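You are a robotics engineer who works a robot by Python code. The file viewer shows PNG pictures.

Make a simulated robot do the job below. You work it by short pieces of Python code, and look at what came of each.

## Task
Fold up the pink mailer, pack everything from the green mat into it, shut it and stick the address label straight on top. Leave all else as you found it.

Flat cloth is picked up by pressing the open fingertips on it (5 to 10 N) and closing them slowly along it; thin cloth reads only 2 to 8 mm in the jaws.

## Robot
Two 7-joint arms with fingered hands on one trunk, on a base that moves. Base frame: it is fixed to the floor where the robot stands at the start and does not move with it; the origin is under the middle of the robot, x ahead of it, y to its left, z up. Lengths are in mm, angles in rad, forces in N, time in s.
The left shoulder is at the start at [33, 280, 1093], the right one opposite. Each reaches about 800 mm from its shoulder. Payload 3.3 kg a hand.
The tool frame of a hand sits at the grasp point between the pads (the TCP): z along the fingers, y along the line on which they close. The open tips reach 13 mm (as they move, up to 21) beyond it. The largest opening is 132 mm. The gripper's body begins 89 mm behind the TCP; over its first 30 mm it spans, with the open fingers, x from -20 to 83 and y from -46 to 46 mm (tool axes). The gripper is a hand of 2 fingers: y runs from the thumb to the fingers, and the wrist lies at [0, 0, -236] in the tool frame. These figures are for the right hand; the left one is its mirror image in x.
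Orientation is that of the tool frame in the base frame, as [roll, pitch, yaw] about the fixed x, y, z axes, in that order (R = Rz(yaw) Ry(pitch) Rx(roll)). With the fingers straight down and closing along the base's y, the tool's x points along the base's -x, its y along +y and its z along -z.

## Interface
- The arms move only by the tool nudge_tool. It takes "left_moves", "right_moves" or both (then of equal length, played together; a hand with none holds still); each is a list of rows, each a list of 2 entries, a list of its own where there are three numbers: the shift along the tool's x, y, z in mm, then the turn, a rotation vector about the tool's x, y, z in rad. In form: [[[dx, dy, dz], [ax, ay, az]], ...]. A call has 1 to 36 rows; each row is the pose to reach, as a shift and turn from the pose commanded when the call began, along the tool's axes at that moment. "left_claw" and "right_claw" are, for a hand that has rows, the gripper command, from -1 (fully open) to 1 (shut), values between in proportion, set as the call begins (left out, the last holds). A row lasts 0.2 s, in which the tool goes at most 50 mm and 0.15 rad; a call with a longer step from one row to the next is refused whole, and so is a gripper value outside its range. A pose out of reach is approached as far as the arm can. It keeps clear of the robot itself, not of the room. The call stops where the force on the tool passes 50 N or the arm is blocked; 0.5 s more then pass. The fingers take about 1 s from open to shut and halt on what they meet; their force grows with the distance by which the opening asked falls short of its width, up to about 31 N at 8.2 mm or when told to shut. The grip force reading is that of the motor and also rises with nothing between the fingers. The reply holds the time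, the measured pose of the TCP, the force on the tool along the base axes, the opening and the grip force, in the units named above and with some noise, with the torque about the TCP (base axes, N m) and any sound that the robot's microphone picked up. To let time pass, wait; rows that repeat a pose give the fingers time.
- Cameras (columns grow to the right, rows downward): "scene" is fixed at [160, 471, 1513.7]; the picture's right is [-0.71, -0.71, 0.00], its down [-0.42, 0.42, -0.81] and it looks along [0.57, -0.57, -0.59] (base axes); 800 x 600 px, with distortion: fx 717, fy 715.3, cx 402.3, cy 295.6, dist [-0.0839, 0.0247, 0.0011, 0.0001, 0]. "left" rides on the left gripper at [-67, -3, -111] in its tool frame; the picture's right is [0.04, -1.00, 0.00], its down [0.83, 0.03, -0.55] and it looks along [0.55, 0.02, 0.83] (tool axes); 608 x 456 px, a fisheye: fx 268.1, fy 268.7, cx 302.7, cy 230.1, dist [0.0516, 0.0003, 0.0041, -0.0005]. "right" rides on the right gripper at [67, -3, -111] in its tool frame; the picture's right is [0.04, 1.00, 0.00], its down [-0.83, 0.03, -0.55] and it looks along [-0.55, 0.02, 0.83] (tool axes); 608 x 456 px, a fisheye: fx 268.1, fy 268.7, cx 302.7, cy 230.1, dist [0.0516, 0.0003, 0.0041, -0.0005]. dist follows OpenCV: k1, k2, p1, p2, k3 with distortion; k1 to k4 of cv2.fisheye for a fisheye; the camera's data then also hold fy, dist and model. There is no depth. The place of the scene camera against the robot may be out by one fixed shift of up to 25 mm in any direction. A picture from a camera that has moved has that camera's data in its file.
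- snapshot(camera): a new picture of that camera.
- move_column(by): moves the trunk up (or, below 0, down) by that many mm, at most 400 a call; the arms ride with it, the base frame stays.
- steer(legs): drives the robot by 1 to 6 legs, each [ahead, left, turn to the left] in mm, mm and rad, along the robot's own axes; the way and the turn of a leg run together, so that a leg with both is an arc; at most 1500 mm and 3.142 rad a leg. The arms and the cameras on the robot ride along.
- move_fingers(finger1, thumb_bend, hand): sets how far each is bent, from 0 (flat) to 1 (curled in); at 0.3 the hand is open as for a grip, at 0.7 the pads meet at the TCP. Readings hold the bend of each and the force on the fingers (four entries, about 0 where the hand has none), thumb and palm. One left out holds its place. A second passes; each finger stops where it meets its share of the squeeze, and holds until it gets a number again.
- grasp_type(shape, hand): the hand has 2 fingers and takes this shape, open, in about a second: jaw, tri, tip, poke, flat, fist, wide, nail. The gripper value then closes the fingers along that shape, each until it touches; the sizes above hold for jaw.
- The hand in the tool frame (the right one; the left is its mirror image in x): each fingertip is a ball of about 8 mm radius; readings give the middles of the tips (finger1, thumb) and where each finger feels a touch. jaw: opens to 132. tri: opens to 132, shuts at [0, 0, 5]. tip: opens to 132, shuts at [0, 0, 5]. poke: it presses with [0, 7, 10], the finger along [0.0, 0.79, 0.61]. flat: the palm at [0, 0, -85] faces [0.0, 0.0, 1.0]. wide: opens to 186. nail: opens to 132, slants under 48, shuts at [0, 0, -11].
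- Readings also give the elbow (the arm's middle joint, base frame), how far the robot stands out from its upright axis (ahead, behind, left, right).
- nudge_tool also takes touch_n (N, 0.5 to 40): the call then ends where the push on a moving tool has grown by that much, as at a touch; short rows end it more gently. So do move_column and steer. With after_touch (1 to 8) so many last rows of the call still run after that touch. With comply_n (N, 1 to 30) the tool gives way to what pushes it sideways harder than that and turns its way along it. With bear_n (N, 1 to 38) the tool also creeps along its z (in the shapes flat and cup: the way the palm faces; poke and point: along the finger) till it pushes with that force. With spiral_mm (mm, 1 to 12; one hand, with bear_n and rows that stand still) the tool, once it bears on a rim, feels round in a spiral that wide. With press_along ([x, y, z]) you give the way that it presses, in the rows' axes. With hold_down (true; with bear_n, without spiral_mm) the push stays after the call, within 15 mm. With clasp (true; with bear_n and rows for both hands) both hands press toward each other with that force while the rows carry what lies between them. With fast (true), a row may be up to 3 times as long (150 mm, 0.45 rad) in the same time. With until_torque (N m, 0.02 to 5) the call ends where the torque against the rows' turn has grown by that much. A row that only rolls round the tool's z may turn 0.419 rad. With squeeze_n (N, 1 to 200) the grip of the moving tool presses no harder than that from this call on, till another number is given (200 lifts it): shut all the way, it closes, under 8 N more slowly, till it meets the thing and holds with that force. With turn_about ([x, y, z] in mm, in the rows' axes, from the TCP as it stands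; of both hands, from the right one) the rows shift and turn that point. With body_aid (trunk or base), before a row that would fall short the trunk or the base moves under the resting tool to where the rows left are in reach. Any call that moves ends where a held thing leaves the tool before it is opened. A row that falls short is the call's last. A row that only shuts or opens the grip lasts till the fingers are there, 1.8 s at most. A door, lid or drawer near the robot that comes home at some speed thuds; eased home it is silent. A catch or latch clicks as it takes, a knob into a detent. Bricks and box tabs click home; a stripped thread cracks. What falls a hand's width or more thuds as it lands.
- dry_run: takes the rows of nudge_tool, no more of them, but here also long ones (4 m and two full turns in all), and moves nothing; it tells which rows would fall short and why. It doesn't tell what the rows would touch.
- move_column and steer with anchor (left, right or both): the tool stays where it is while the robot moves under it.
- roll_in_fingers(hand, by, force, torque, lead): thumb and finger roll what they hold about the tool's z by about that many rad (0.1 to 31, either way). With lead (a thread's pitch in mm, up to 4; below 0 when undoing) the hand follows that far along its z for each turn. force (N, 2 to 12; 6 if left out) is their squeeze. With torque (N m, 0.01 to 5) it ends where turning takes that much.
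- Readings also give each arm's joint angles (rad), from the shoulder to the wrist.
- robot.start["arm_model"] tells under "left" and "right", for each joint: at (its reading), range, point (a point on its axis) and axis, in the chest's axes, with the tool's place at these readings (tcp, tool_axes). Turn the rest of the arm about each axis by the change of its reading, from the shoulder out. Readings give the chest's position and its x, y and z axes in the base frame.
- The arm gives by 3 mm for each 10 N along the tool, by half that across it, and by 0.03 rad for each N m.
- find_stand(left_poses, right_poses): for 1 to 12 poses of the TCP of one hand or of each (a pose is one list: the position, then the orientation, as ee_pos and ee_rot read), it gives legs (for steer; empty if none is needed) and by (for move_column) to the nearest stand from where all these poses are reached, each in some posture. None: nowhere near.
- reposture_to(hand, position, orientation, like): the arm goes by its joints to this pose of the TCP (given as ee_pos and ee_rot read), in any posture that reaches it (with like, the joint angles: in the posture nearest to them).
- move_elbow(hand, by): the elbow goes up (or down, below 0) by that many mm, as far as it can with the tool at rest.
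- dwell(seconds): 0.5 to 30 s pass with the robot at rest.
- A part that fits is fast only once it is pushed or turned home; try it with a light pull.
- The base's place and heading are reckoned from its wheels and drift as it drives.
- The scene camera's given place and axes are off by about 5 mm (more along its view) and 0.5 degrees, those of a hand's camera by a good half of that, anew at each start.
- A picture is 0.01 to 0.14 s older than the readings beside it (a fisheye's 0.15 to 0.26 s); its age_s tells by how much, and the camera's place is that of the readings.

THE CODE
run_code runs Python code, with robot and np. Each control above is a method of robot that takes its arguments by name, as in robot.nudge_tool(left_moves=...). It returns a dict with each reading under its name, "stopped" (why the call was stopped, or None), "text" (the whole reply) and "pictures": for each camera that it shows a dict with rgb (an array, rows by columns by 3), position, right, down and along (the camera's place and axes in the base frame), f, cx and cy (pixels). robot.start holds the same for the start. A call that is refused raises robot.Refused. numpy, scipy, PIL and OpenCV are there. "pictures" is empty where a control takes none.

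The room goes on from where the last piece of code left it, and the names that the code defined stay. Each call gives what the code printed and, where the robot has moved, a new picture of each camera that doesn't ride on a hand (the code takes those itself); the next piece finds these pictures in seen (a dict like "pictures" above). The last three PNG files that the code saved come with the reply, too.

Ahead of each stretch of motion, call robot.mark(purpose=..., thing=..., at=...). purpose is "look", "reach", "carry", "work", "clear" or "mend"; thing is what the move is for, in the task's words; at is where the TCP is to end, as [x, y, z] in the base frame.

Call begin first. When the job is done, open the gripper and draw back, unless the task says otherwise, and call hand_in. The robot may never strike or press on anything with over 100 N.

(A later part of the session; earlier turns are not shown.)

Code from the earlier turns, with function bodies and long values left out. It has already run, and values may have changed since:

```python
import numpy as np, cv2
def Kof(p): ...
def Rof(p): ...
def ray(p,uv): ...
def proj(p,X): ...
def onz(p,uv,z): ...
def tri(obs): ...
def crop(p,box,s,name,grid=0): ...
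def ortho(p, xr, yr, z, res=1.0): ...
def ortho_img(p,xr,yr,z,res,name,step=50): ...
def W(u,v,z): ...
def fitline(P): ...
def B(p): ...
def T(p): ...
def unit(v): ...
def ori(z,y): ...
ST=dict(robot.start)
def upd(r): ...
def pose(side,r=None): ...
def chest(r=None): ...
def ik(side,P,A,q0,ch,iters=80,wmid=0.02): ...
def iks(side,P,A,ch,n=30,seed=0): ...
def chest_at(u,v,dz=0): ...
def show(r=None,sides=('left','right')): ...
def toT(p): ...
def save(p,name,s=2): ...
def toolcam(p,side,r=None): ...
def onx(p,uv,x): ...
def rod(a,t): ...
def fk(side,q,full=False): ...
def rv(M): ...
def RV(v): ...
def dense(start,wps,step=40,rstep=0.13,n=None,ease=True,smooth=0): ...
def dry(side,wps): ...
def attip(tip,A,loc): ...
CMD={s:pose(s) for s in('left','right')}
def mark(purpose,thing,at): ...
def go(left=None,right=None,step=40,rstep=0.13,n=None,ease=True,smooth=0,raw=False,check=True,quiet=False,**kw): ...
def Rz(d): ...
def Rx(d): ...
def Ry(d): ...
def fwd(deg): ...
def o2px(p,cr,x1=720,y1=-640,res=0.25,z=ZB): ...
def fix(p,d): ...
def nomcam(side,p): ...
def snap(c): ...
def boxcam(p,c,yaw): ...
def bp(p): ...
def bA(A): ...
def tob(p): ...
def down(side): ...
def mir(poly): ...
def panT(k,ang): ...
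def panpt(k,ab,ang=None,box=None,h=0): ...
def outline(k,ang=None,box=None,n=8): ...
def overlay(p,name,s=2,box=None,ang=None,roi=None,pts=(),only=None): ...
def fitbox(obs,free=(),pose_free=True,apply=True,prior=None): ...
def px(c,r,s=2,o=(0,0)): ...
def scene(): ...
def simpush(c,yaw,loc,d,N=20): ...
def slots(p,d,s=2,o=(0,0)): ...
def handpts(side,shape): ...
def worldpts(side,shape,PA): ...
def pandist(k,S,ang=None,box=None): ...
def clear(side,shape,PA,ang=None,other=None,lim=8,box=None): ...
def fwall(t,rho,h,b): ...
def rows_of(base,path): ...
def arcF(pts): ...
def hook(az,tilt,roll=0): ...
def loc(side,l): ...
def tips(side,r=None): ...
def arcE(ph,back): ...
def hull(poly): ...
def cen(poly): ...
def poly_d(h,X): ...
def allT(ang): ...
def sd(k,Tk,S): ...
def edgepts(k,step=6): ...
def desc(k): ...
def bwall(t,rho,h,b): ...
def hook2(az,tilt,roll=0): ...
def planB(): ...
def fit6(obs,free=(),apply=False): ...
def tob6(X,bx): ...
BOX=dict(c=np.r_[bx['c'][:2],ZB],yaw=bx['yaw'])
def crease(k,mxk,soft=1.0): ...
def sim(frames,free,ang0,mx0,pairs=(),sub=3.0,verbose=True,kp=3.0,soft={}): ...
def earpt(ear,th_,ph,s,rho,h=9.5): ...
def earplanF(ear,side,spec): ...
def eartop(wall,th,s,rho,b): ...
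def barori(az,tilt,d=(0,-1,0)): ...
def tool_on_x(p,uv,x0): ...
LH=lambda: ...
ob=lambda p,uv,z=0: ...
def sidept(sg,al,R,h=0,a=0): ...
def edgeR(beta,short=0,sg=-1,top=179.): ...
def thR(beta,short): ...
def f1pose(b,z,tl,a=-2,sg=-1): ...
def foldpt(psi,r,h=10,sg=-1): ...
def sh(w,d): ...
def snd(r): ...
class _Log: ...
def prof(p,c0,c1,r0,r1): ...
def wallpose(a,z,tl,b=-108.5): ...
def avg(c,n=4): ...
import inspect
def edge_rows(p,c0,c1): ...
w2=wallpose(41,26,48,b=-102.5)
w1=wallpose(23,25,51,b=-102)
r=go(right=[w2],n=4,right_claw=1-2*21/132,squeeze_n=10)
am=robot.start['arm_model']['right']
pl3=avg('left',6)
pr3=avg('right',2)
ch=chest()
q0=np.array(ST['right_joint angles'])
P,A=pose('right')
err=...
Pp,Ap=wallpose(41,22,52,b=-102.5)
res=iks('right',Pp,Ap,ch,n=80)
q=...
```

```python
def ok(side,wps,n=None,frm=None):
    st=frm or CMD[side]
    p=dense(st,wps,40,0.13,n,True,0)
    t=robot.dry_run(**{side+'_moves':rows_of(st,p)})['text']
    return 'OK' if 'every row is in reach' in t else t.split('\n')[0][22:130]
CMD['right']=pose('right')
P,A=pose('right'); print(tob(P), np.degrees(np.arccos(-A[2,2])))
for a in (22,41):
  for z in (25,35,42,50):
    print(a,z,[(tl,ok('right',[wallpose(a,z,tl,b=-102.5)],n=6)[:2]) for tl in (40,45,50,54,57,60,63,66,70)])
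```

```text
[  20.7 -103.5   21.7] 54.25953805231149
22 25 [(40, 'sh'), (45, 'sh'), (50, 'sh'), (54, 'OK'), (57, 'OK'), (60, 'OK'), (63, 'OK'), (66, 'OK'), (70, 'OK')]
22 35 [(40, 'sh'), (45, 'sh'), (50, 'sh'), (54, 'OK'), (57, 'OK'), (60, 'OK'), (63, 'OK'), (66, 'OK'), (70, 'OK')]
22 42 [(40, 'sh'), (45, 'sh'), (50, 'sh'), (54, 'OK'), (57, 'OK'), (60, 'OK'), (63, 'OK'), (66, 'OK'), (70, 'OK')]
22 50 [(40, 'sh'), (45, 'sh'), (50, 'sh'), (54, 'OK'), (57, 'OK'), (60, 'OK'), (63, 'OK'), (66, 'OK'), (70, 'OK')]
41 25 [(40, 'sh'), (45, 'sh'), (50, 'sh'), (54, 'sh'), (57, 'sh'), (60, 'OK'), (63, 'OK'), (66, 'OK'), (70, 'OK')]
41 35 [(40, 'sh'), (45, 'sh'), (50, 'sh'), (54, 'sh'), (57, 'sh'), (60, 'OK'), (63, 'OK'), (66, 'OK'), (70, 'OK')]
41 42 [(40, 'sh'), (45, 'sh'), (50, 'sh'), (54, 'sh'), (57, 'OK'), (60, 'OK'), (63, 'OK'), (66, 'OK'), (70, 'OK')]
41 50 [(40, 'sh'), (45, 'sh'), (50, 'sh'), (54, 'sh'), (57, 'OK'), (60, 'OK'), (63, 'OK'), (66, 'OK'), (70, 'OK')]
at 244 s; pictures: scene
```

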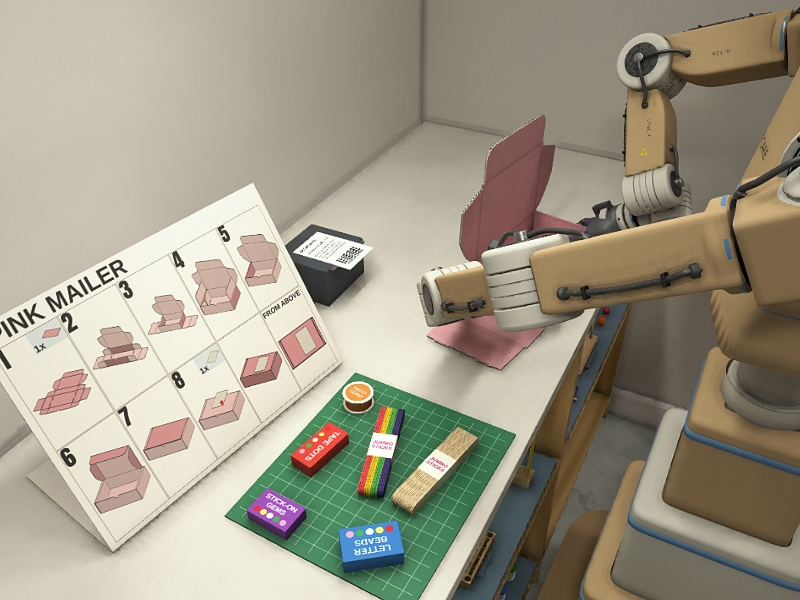

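```python
def rotC(dth,C=np.array([-73,63.5]),P0=np.array([20.7,21.7]),dz=-1.5):
    t=np.radians(dth); v=P0-C; return C+np.array([v[0]*np.cos(t)-v[1]*np.sin(t),v[0]*np.sin(t)+v[1]*np.cos(t)])+[0,dz]
wps=[wallpose(*rotC(d),54.3+d,b=-103) for d in (4,8,11.7)]
wps+=[wallpose(28,40.5,60,b=-103),wallpose(44,41,60,b=-103)]
mark('mend','pink mailer right side wall',wps[-1][0])
r=go(right=wps,n=12,right_claw=1,squeeze_n=3.5)
P,A=pose('right'); print(tob(P), np.degrees(np.arccos(-A[2,2])))
pl3=avg('left',6); crop(pl3,(215,0,445,100),5,'L.png'); pr3=avg('right',2); save(pr3,'R.png',2)
```

```text
NOTE ["right joints allow a turn about the tool's z of: [0.873, -5.411]"]
t 246.8 stopped: None {}
right P [ 595.7 -740.7  844.9] z [0.87, -0.11, -0.49] y [0.13, 0.99, 0.01] F [-2.7  1.7 -1.2] w 9.0 gf 3.3 ff [3.0, 0.1, 0.0, 0.0, 1.8, 0.1]
    q [1.314, 0.291, -2.506, 1.871, -1.251, -1.573, 2.204] elbow [ 458.8 -797.  1165.8] tips [[-0.1, 6.9, 3.6], [-0.3, -15.2, 5.0]]
[  42.8 -104.1   42.1] 60.8515204266922
at 247 s; pictures: scene, L.png, R.png
```

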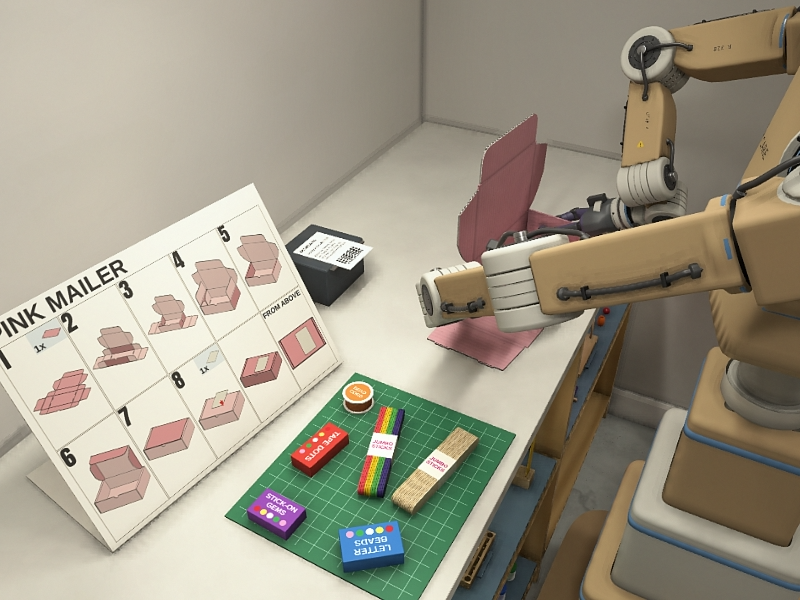

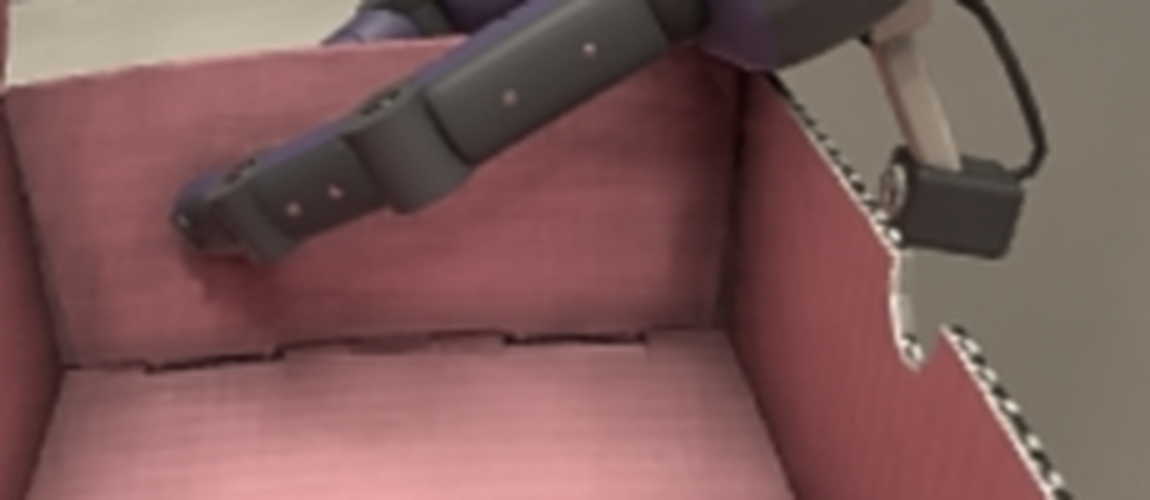

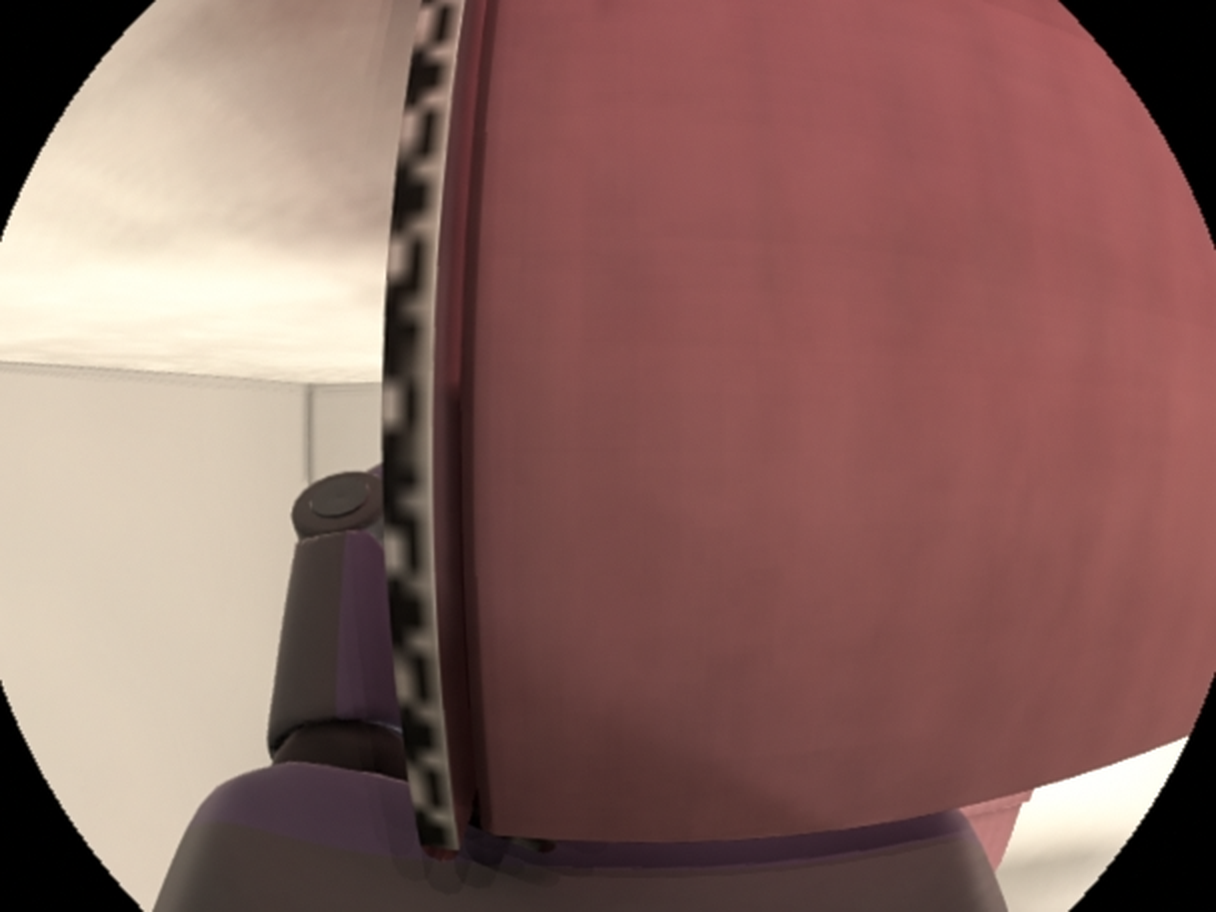

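```python
w3=wallpose(52,42,61.5,b=-103.5); w4=wallpose(52,36.5,64,b=-103.5)
mark('work','pink mailer right side wall',w4[0])
r=go(right=[w3],n=2,quiet=True)
dn=(CMD['right'][1].T@np.array([0,0,-1.])).tolist()
r=go(right=[w4,w4],n=7,right_claw=1,squeeze_n=8,bear_n=26,press_along=dn)
print(r['right_torque'])
P,A=pose('right'); print(tob(P), np.degrees(np.arccos(-A[2,2])))
pl4=avg('left',6); crop(pl4,(205,0,435,100),5,'L.png'); pr4=avg('right',2); save(pr4,'R.png',2)
```

```text
NOTE ["right joints allow a turn about the tool's z of: [0.873, -5.411]"]
NOTE ['right hand out of reach, approached as far as the arm can: row 2 (row 2: joint 3, 5 at its end (1 is at the shoulder); short by 0.0 mm and 0.0 rad)', "right joints allow a turn about the tool's z of: [0.0, 0.0]"]
t 248.6 stopped: None {}
right P [ 605.9 -740.5  837.7] z [0.88, -0.12, -0.45] y [0.13, 0.99, 0.0] F [-0.9  0.7 10.7] w 10.3 gf 7.9 ff [7.5, 0.0, 0.0, 0.0, 7.4, 1.5]
    q [1.271, 0.213, -2.553, 1.758, -1.363, -1.567, 2.382] elbow [ 457.4 -776.4 1154.3] tips [[-0.6, 4.4, 2.2], [-0.3, -15.2, 5.0]]
[-0.11, 0.12, -0.05]
[  52.9 -102.4   34.9] 62.969406703638924
at 249 s; pictures: scene, L.png, R.png
```

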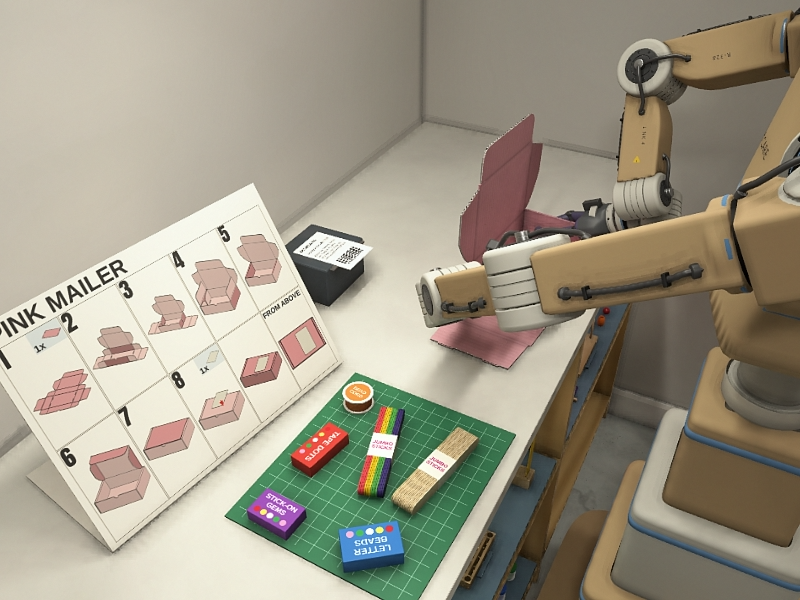

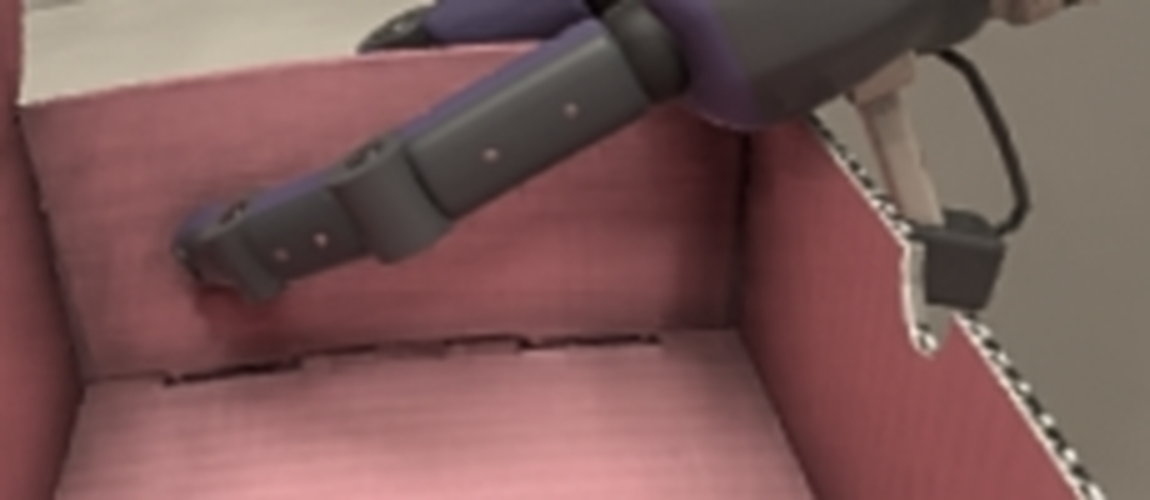

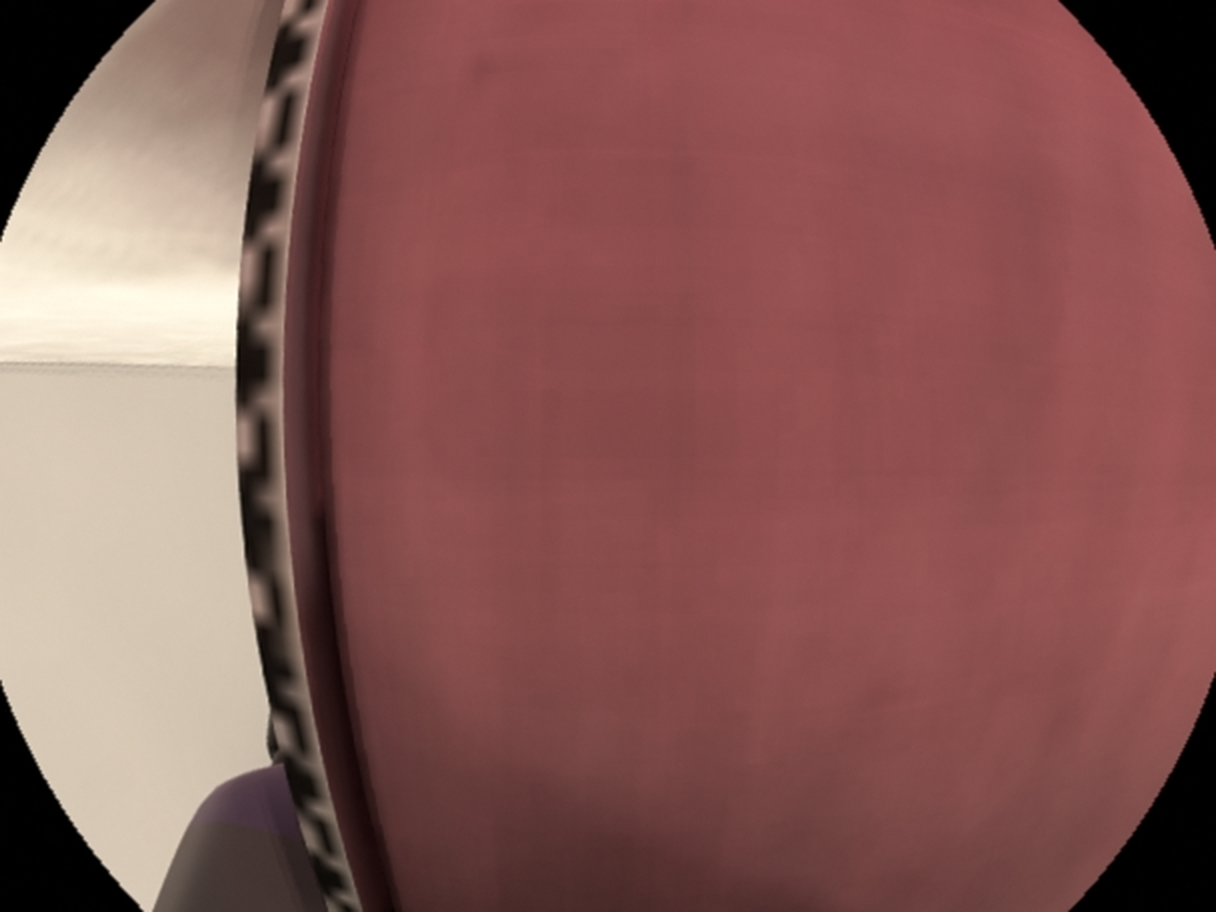

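```python
w5=wallpose(52,32,68.5,b=-103)
mark('work','pink mailer right side wall',w5[0])
r=go(right=[w5,w5],n=6,right_claw=1,squeeze_n=8)
print(r['right_torque'])
P,A=pose('right'); print(tob(P), np.degrees(np.arccos(-A[2,2])))
pl5=avg('left',6); crop(pl5,(205,0,435,100),5,'L.png'); crop(pl5,(230,55,370,85),9,'L2.png')
```

```text
NOTE ["right joints allow a turn about the tool's z of: [0.873, -5.236]"]
t 250.0 stopped: None {}
right P [ 604.6 -740.5  838.4] z [0.9, -0.14, -0.41] y [0.15, 0.99, -0.01] F [ 5.   0.9 16.9] w 8.7 gf 8.4 ff [7.9, 0.0, 0.1, 0.0, 7.9, 16.5]
    q [1.201, 0.29, -2.435, 1.726, -1.321, -1.665, 2.224] elbow [ 445.1 -794.3 1139.5] tips [[0.4, 6.0, 2.7], [-0.3, -15.2, 5.0]]
[-0.38, 1.72, -0.21]
[  51.6 -102.6   35.6] 65.72030848481353
at 250 s; pictures: scene, L.png, L2.png
```

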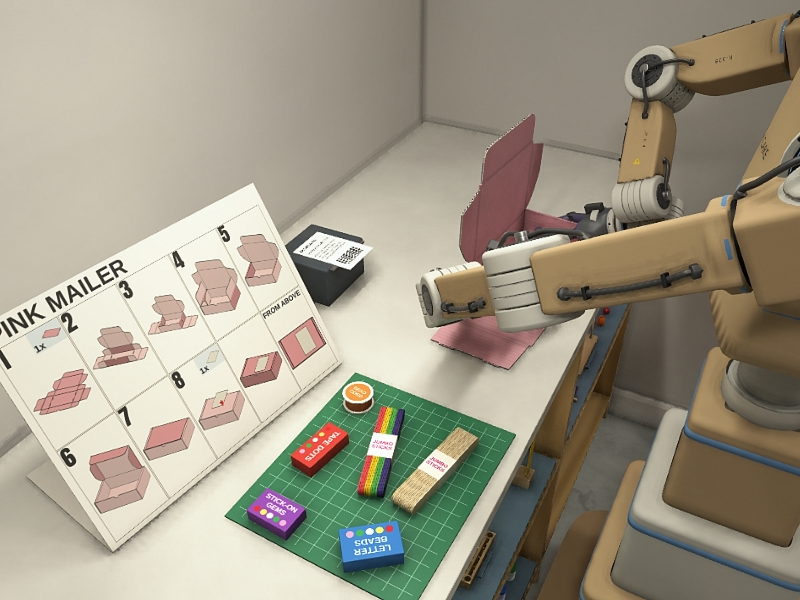

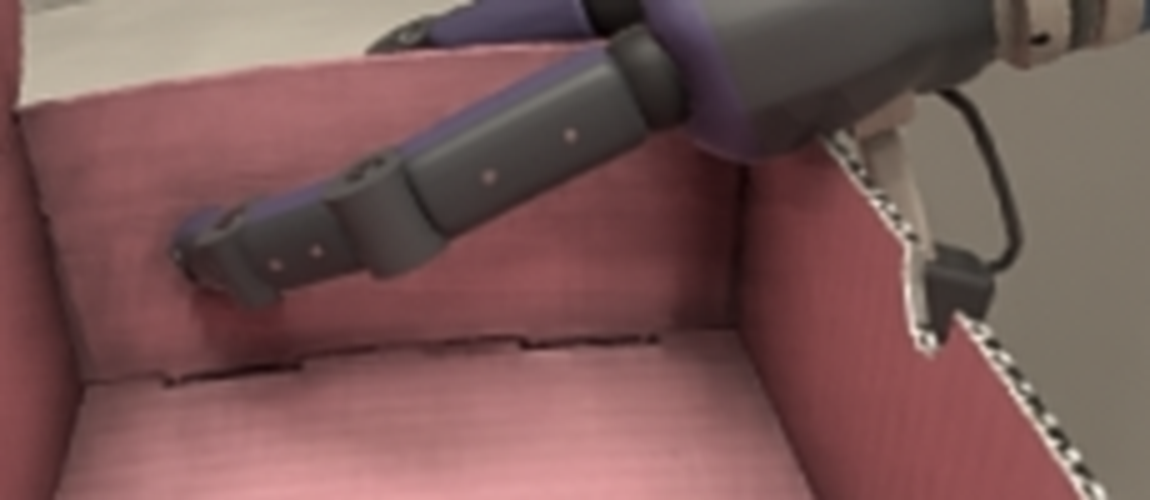

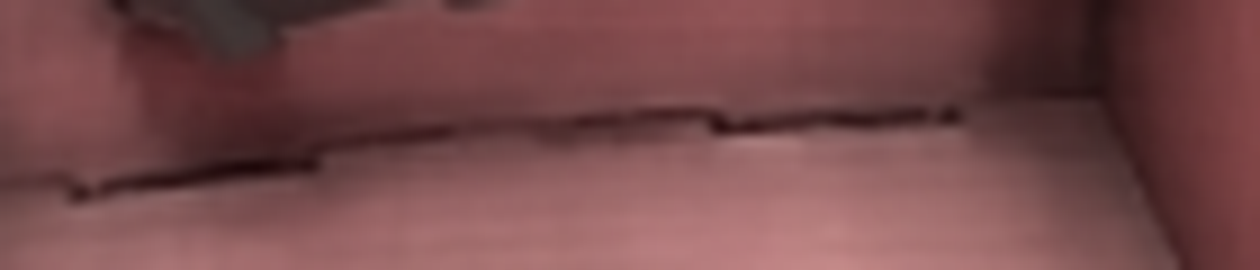

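```python
pl5=avg('left',16)
for nm,p in (('pl4',pl4),('pl5',pl5)):
    g=p['rgb'].astype(float)
    print(nm)
    for c in (222,240,270):
        print(' top',c,np.round(g[8:24,c-1:c+2,1].mean(1)).astype(int).tolist())
    for c in (228,250,275,298,322,344):
        print(' bot',c,np.round(g[62:80,c-1:c+2,0].mean(1)).astype(int).tolist())
    print(p['position'])
```

```text
pl4
 top 222 [175, 178, 178, 176, 178, 180, 181, 182, 182, 178, 150, 104, 82, 85, 89, 88]
 top 240 [177, 179, 179, 179, 181, 183, 182, 156, 112, 89, 95, 100, 100, 100, 101, 100]
 top 270 [187, 186, 185, 170, 135, 105, 106, 108, 110, 109, 106, 104, 104, 107, 104, 102]
 bot 228 [120, 122, 120, 116, 113, 113, 107, 103, 99, 97, 95, 96, 94, 82, 100, 109, 113, 118]
 bot 250 [95, 96, 98, 100, 99, 97, 95, 95, 94, 94, 90, 66, 51, 79, 126, 131, 134, 135]
 bot 275 [115, 112, 111, 106, 99, 95, 88, 64, 67, 98, 105, 120, 127, 139, 146, 153, 157, 158]
 bot 298 [132, 128, 124, 122, 119, 81, 71, 100, 113, 131, 137, 145, 150, 154, 155, 160, 164, 170]
 bot 322 [118, 114, 113, 111, 104, 77, 57, 111, 143, 151, 149, 155, 163, 164, 168, 174, 178, 182]
 bot 344 [61, 59, 57, 58, 78, 82, 85, 89, 93, 97, 104, 114, 119, 122, 128, 130, 136, 141]
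[ 591.3 -463.9  944.3]
pl5
 top 222 [177, 181, 181, 180, 180, 182, 183, 185, 185, 183, 163, 112, 86, 85, 89, 89]
 top 240 [180, 182, 183, 183, 184, 186, 186, 171, 128, 97, 98, 102, 101, 102, 103, 103]
 top 270 [190, 191, 190, 185, 147, 110, 106, 107, 109, 109, 107, 106, 107, 109, 109, 109]
 bot 228 [121, 123, 121, 118, 115, 114, 109, 105, 102, 99, 97, 97, 96, 93, 90, 102, 109, 114]
 bot 250 [91, 94, 96, 96, 93, 90, 87, 86, 84, 82, 81, 73, 51, 64, 127, 134, 137, 137]
 bot 275 [119, 117, 113, 105, 100, 96, 91, 72, 68, 95, 106, 119, 123, 135, 142, 151, 155, 159]
 bot 298 [129, 127, 122, 117, 115, 94, 75, 87, 99, 123, 139, 149, 153, 159, 161, 164, 167, 174]
 bot 322 [118, 115, 114, 117, 113, 78, 66, 117, 144, 153, 152, 158, 165, 167, 170, 176, 181, 184]
 bot 344 [57, 55, 54, 56, 69, 75, 78, 82, 88, 93, 103, 115, 119, 123, 130, 134, 139, 144]
[ 589.5 -463.8  944. ]
at 250 s; pictures: none, as the robot has not moved
```

```python
w6=wallpose(52,24.5,72,b=-103)
mark('work','pink mailer right side wall',w6[0])
r=go(right=[w6,w6],n=7,right_claw=1,squeeze_n=4.5)
print(r['right_torque'])
P,A=pose('right'); print(tob(P), np.degrees(np.arccos(-A[2,2])))
pl6=avg('left',12); crop(pl6,(205,0,435,100),5,'L.png'); crop(pl6,(230,55,370,85),9,'L2.png')
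g=pl6['rgb'].astype(float)
for c in (222,240,270): print(' top',c,np.round(g[8:24,c-1:c+2,1].mean(1)).astype(int).tolist())
for c in (228,250,275,298,322,344): print(' bot',c,np.round(g[62:80,c-1:c+2,0].mean(1)).astype(int).tolist())
```

```text
NOTE ["right joints allow a turn about the tool's z of: [0.873, -5.236]"]
t 251.6 stopped: None {}
right P [ 605.9 -740.2  834. ] z [0.91, -0.14, -0.39] y [0.15, 0.99, -0.0] F [ 5.4 -1.8 33.9] w 9.3 gf 5.3 ff [2.7, 0.0, 0.0, 0.0, 5.2, 34.2]
    q [1.185, 0.271, -2.456, 1.689, -1.302, -1.681, 2.236] elbow [ 446.9 -784.4 1132.2] tips [[0.1, 5.4, 4.1], [-0.7, -15.9, 4.4]]
[-0.61, 3.45, -0.07]
[  52.8 -102.1   31.2] 67.1506842092502
 top 222 [174, 177, 178, 177, 177, 179, 181, 183, 183, 181, 158, 109, 86, 88, 91, 91]
 top 240 [177, 179, 180, 180, 182, 183, 182, 164, 127, 97, 98, 102, 103, 104, 103, 104]
 top 270 [187, 188, 185, 170, 133, 107, 108, 108, 109, 110, 108, 107, 108, 111, 110, 110]
 bot 228 [120, 120, 120, 117, 116, 116, 109, 107, 103, 98, 96, 96, 95, 91, 88, 101, 110, 116]
 bot 250 [61, 62, 63, 67, 68, 69, 70, 72, 69, 70, 68, 60, 43, 65, 115, 123, 126, 127]
 bot 275 [120, 117, 112, 100, 94, 91, 85, 65, 66, 90, 94, 101, 108, 123, 133, 143, 150, 156]
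 bot 298 [117, 112, 113, 112, 110, 88, 85, 94, 103, 128, 143, 151, 155, 160, 161, 165, 166, 171]
 bot 322 [127, 119, 120, 112, 102, 75, 56, 113, 143, 153, 152, 158, 164, 166, 171, 177, 179, 182]
 bot 344 [55, 54, 53, 55, 70, 73, 77, 80, 85, 90, 101, 111, 116, 122, 130, 134, 140, 146]
at 252 s; pictures: scene, L.png, L2.png
```

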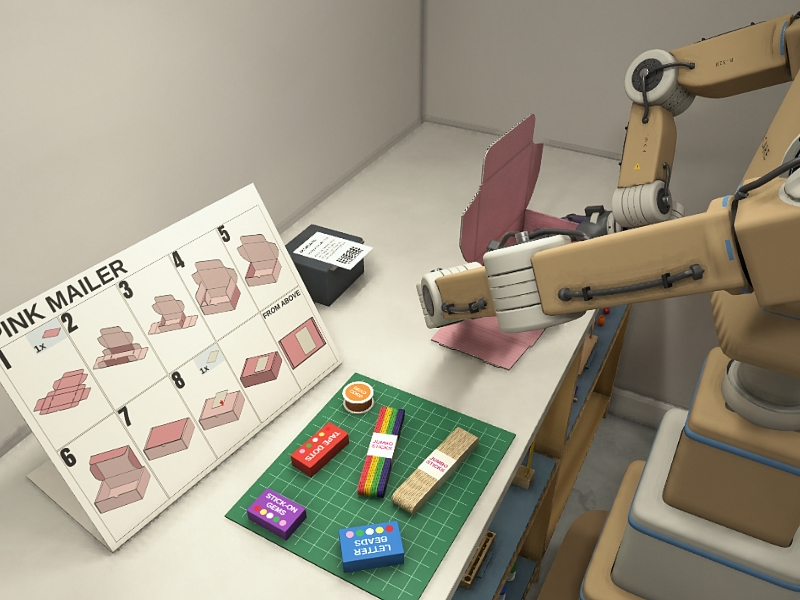

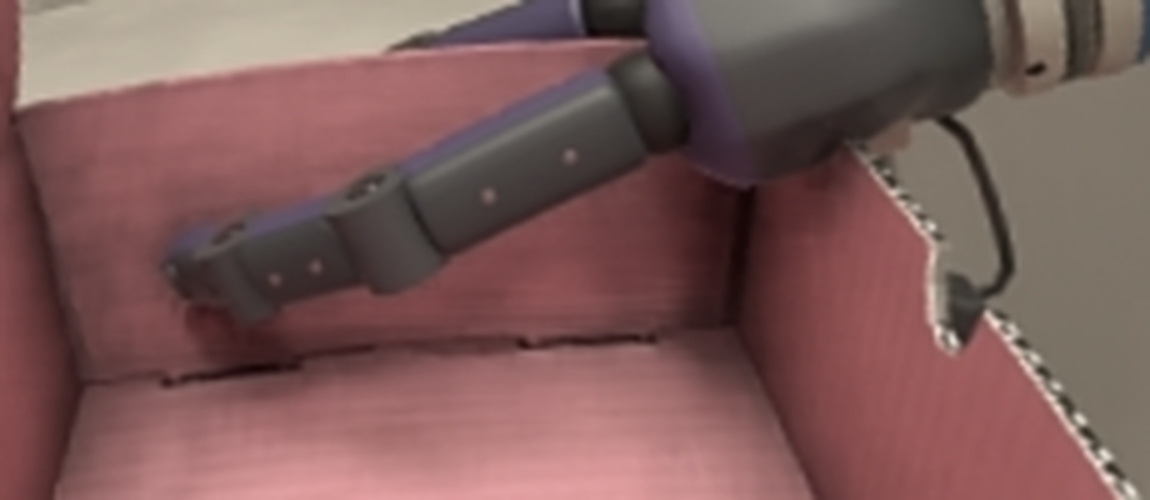

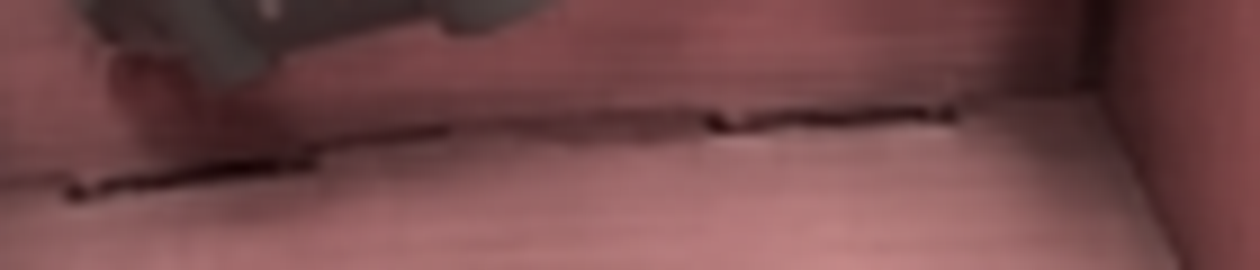

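```python
w7=wallpose(52,38,64.5,b=-103)
mark('mend','pink mailer right side wall',w7[0])
r=go(right=[w7],n=5,right_claw=1,squeeze_n=7)
pl7=avg('left',6); save(pl7,'L.png',2)
ch=chest(); q0=np.array(ST['left_joint angles'])
for yaw in (0,10,20,30):
  for sl in (27,35,45):
    z=np.array([np.sin(np.radians(yaw))*np.cos(np.radians(sl)),-np.cos(np.radians(yaw))*np.cos(np.radians(sl)),-np.sin(np.radians(sl))])
    A=bA(ori(z,(np.cos(np.radians(yaw)),np.sin(np.radians(yaw)),0)))
    P=bp((25,-102,76))
    q,err,pts=ik('left',P,A,q0,ch); print(yaw,sl,np.round(q,2).tolist(),round(err,1),np.round(pts[3]))
print(Rz(BOX['yaw']).T@pose('left')[1], tob(pose('left')[0]))
```

```text
NOTE ["right joints allow a turn about the tool's z of: [1.047, -5.236]"]
t 252.8 stopped: None {}
right P [ 601.7 -741.5  837.8] z [0.91, -0.15, -0.38] y [0.16, 0.99, -0.0] F [0.7 3.4 1.7] w 9.2 gf 7.4 ff [4.6, 0.0, 0.1, 0.0, 6.7, 13.2]
    q [1.157, 0.321, -2.386, 1.712, -1.293, -1.73, 2.162] elbow [ 437.1 -802.  1128. ] tips [[0.7, 5.0, 3.1], [-0.7, -15.9, 4.4]]
0 27 [1.09, -0.38, -1.89, 0.53, -0.23, 0.67, 2.64] 103.8 [ 422. -302. 1134.]
0 35 [1.21, -0.38, -2.12, 0.65, -0.15, 0.59, 2.9] 105.7 [ 435. -300. 1156.]
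0 45 [1.32, -0.38, -2.16, 0.76, -0.3, 0.57, 2.98] 158.4 [ 445. -300. 1182.]
10 27 [1.02, -0.38, -1.77, 0.55, -0.23, 0.42, 2.6] 58.5 [ 414. -303. 1121.]
10 35 [1.16, -0.38, -1.99, 0.67, -0.22, 0.35, 2.87] 72.7 [ 429. -302. 1146.]
10 45 [1.27, -0.38, -2.04, 0.78, -0.38, 0.33, 2.98] 121.5 [ 440. -301. 1170.]
20 27 [1.01, -0.38, -1.87, 0.65, -0.07, 0.16, 2.77] 25.2 [ 411. -303. 1117.]
20 35 [1.1, -0.38, -1.87, 0.73, -0.23, 0.07, 2.84] 35.4 [ 423. -303. 1136.]
20 45 [1.13, -0.38, -1.69, 0.74, -0.54, -0.04, 2.74] 60.7 [ 428. -304. 1147.]
30 27 [0.91, -0.38, -1.7, 0.7, -0.07, -0.08, 2.64] 14.7 [ 398. -303. 1100.]
30 35 [0.98, -0.38, -1.66, 0.75, -0.27, -0.18, 2.69] 28.8 [ 410. -304. 1116.]
30 45 [0.89, -0.38, -1.23, 0.79, -0.54, -0.47, 2.38] 57.0 [ 403. -302. 1105.]
[[ 0.   1.   0. ]
 [ 0.5  0.  -0.9]
 [-0.9  0.  -0.5]] [  0.1 101.3  36.6]
at 253 s; pictures: scene, L.png
```

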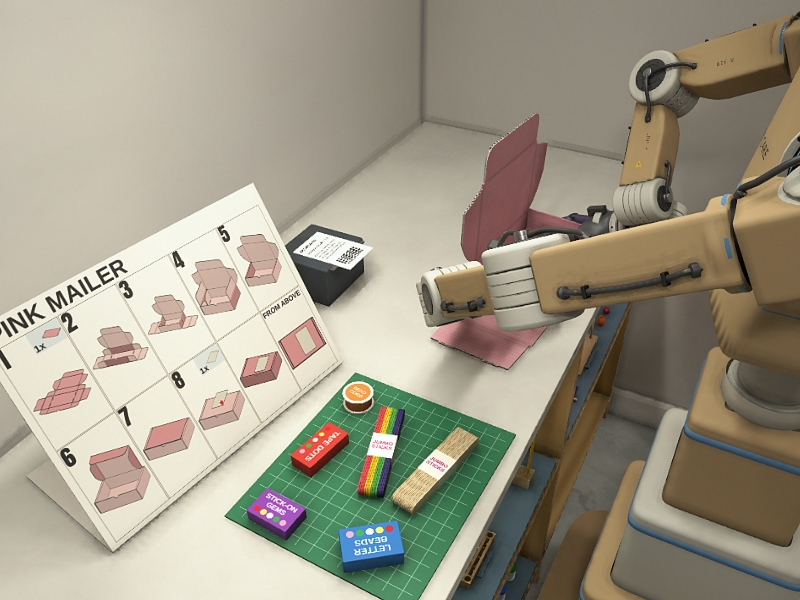

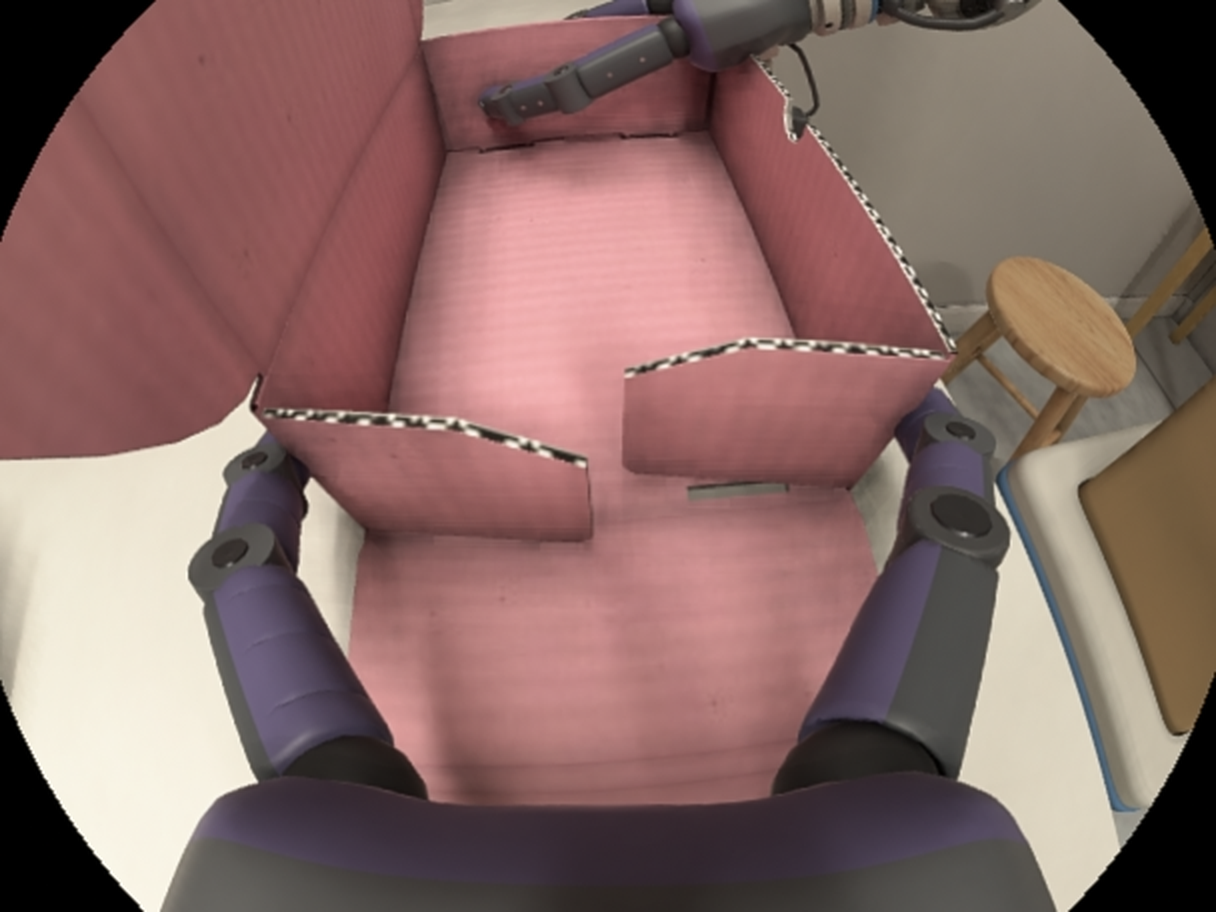

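```python
print(ST['text'])
P,A=pose('right'); print(tob(P), np.degrees(np.arccos(-A[2,2])))
pr7=avg('right',2); save(pr7,'R.png',2)
crop(pl7,(300,0,480,100),6,'L.png')
ps=scene(); crop(ps,(430,100,700,380),4,'S.png')
```

```text
time: 252.8
left_ee_pos: [714.9, -334.7, 839.4]
left_ee_rot: [3.118, 1.102, 1.707]
left_ft_force: [-1.2, -2.2, 2.0]
left_torque: [0.09, -0.34, 0.21]
left_grip_width: 151.3
left_grip_force: 14.1
left_shape: wide
left_bend: [0.24, 0.19]
left_finger forces: [13.2, 0.0, 0.1, 0.0, 12.6, 0.0]
left_fingertips: [[0.0, 81.3, -0.1], [0.0, -82.3, -0.4]]
left_touch: [[-0.6, 74.6, -10.4], [-1.0, -75.4, -1.8]]
left_joint angles: [1.08, 0.04, -1.953, 0.74, -0.119, 0.744, 2.517]
left_elbow: [482.2, -44.1, 1111.5]
right_ee_pos: [794.1, -530.4, 837.8]
right_ee_rot: [-3.139, 1.183, -3.001]
right_ft_force: [-0.3, 3.5, 1.7]
right_torque: [-0.21, 0.77, -0.59]
right_grip_width: 9.2
right_grip_force: 7.4
right_shape: jaw
right_bend: [0.72, 0.65]
right_finger forces: [4.6, 0.0, 0.1, 0.0, 6.7, 13.2]
right_fingertips: [[0.7, 5.0, 3.1], [-0.7, -15.9, 4.4]]
right_touch: [[-0.3, -0.6, 4.1], [0.1, -9.4, 4.9]]
right_joint angles: [1.157, 0.321, -2.386, 1.712, -1.293, -1.73, 2.162]
right_elbow: [654.7, -636.9, 1128.0]
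right joints allow a turn about the tool's z of: [1.047, -5.236]
trunk travel left (down, up): [-545.0, 216.0]
robot x, y, heading: [299.0, -376.5, 0.294]
stands out: [505.0, 301.0, 342.0, 425.0]
chest position: [303.2, -375.8, 1263.7]
chest axes: [[0.9578, 0.287, -0.015], [-0.2871, 0.9579, 0.0006], [0.0145, 0.0038, 0.9999]]
[  48.9 -104.    35. ] 67.78098582387035
at 253 s; pictures: R.png, L.png, S.png
```

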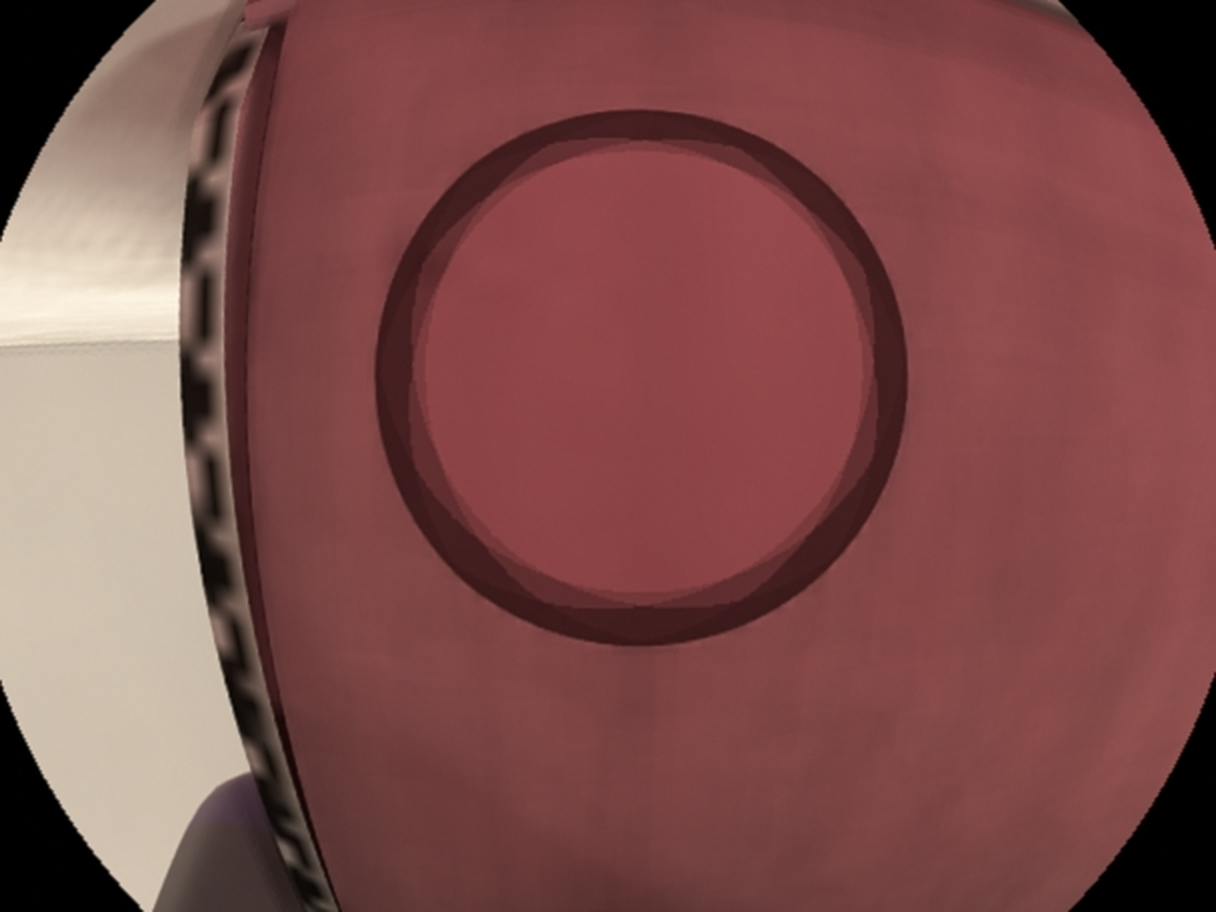

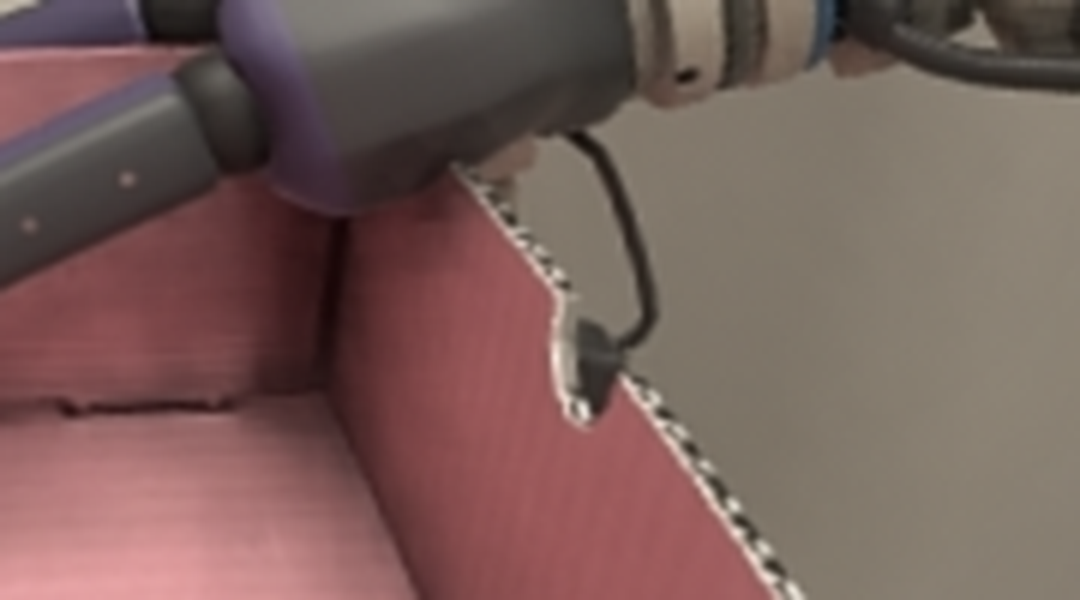

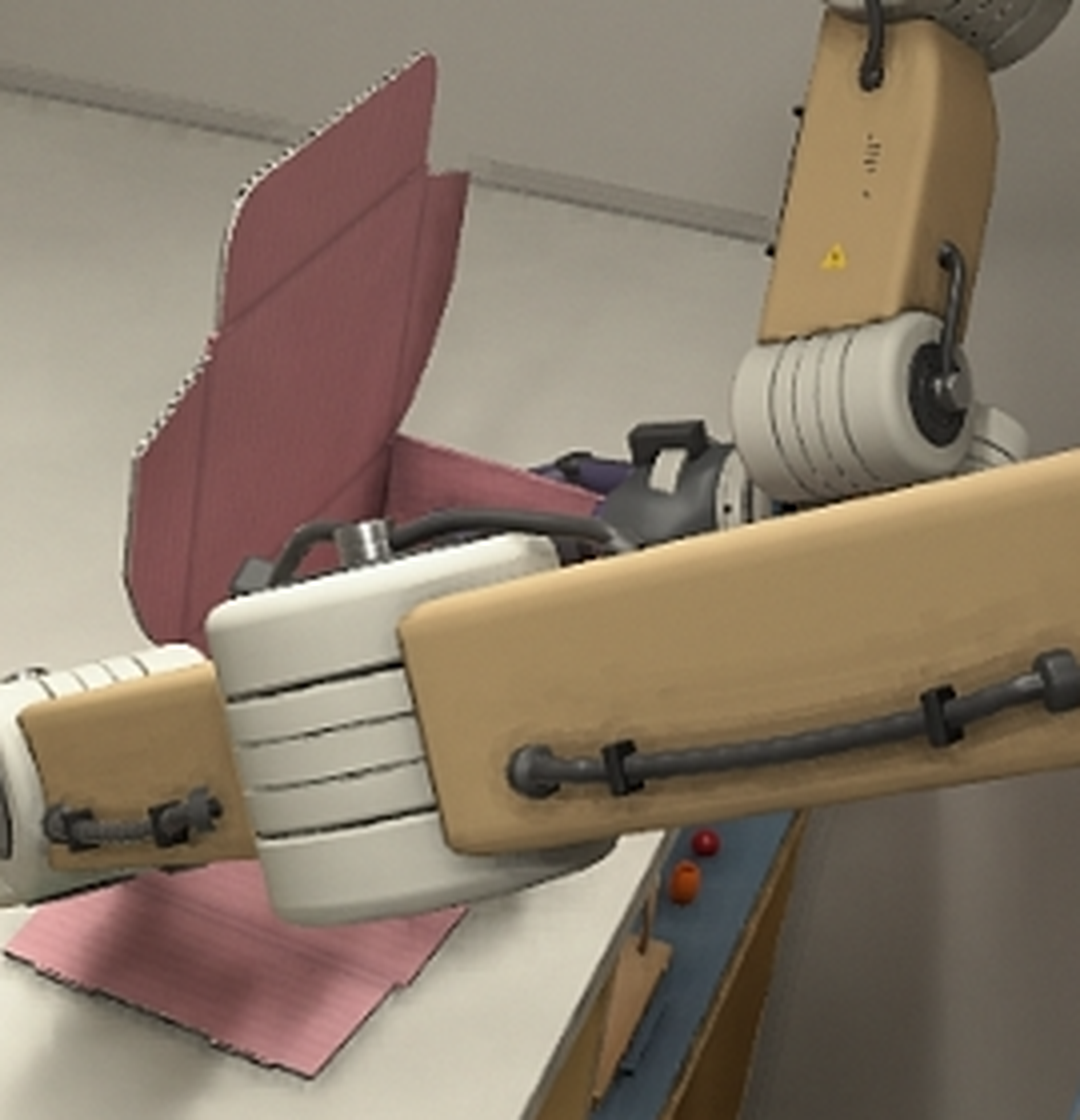

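```python
def resync(s,r=None):
    r=r or ST
    P,A=pose(s,r); F=T(r[s+'_ft_force']); z=A[:,2]; Fz=(F@z)*z; tq=T(r[s+'_torque'])
    if np.linalg.norm(F)<1.5: F=F*0; Fz=Fz*0
    if np.linalg.norm(tq)<0.15: tq=tq*0
    CMD[s]=(P-0.3*Fz-0.15*(F-Fz),RV(-0.03*tq)@A)
def go(left=None,right=None,step=40,rstep=0.13,n=None,ease=True,smooth=0,raw=False,check=True,quiet=False,**kw):
    wps={s:w for s,w in(('left',left),('right',right)) if w}
    if raw: paths=wps
    else:
        paths={s:dense(CMD[s],w,step,rstep,n,ease,smooth) for s,w in wps.items()}
        N=max(len(p) for p in paths.values())
        paths={s:dense(CMD[s],w,step,rstep,N,ease,smooth) for s,w in wps.items()}
    args={s+'_moves':rows_of(CMD[s],p) for s,p in paths.items()}
    if check:
        t=robot.dry_run(**args)['text']
        if 'every row is in reach' not in t:
            print('DRY:',t); raise RuntimeError('not in reach')
    r=upd(robot.nudge_tool(**args,**kw))
    for s,p in paths.items():
        P,A=pose(s); F=np.linalg.norm(r[s+'_ft_force'])
        if r['stopped'] or 'bear_n' in kw or 'comply_n' in kw or 'out of reach' in r['text'] or np.linalg.norm(P-p[-1][0])>6+0.3*F: resync(s,r)
        else: CMD[s]=(np.array(p[-1][0],float),p[-1][1])
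    extra=[l for l in r['text'].split('\n') if not l.startswith(('left_','right_','time','trunk','robot x','stands','chest','left joints allow','right joints allow'))]
    if extra: print('NOTE',extra)
    if not quiet: show(sides=list(paths))
    return r
resync('right'); print(tob(CMD['right'][0]),np.degrees(np.arccos(-CMD['right'][1][2,2])))
print(CMD['left'][0],pose('left')[0])
crop(pl7,(230,55,370,85),9,'L2.png'); crop(pl7,(330,230,440,260),9,'L.png')
```

```text
[  48.9 -104.6   34.7] 69.143131243463
[ 583.  -529.3  841.9] [ 584.  -531.1  839.4]
at 253 s; pictures: L2.png, L.png
```

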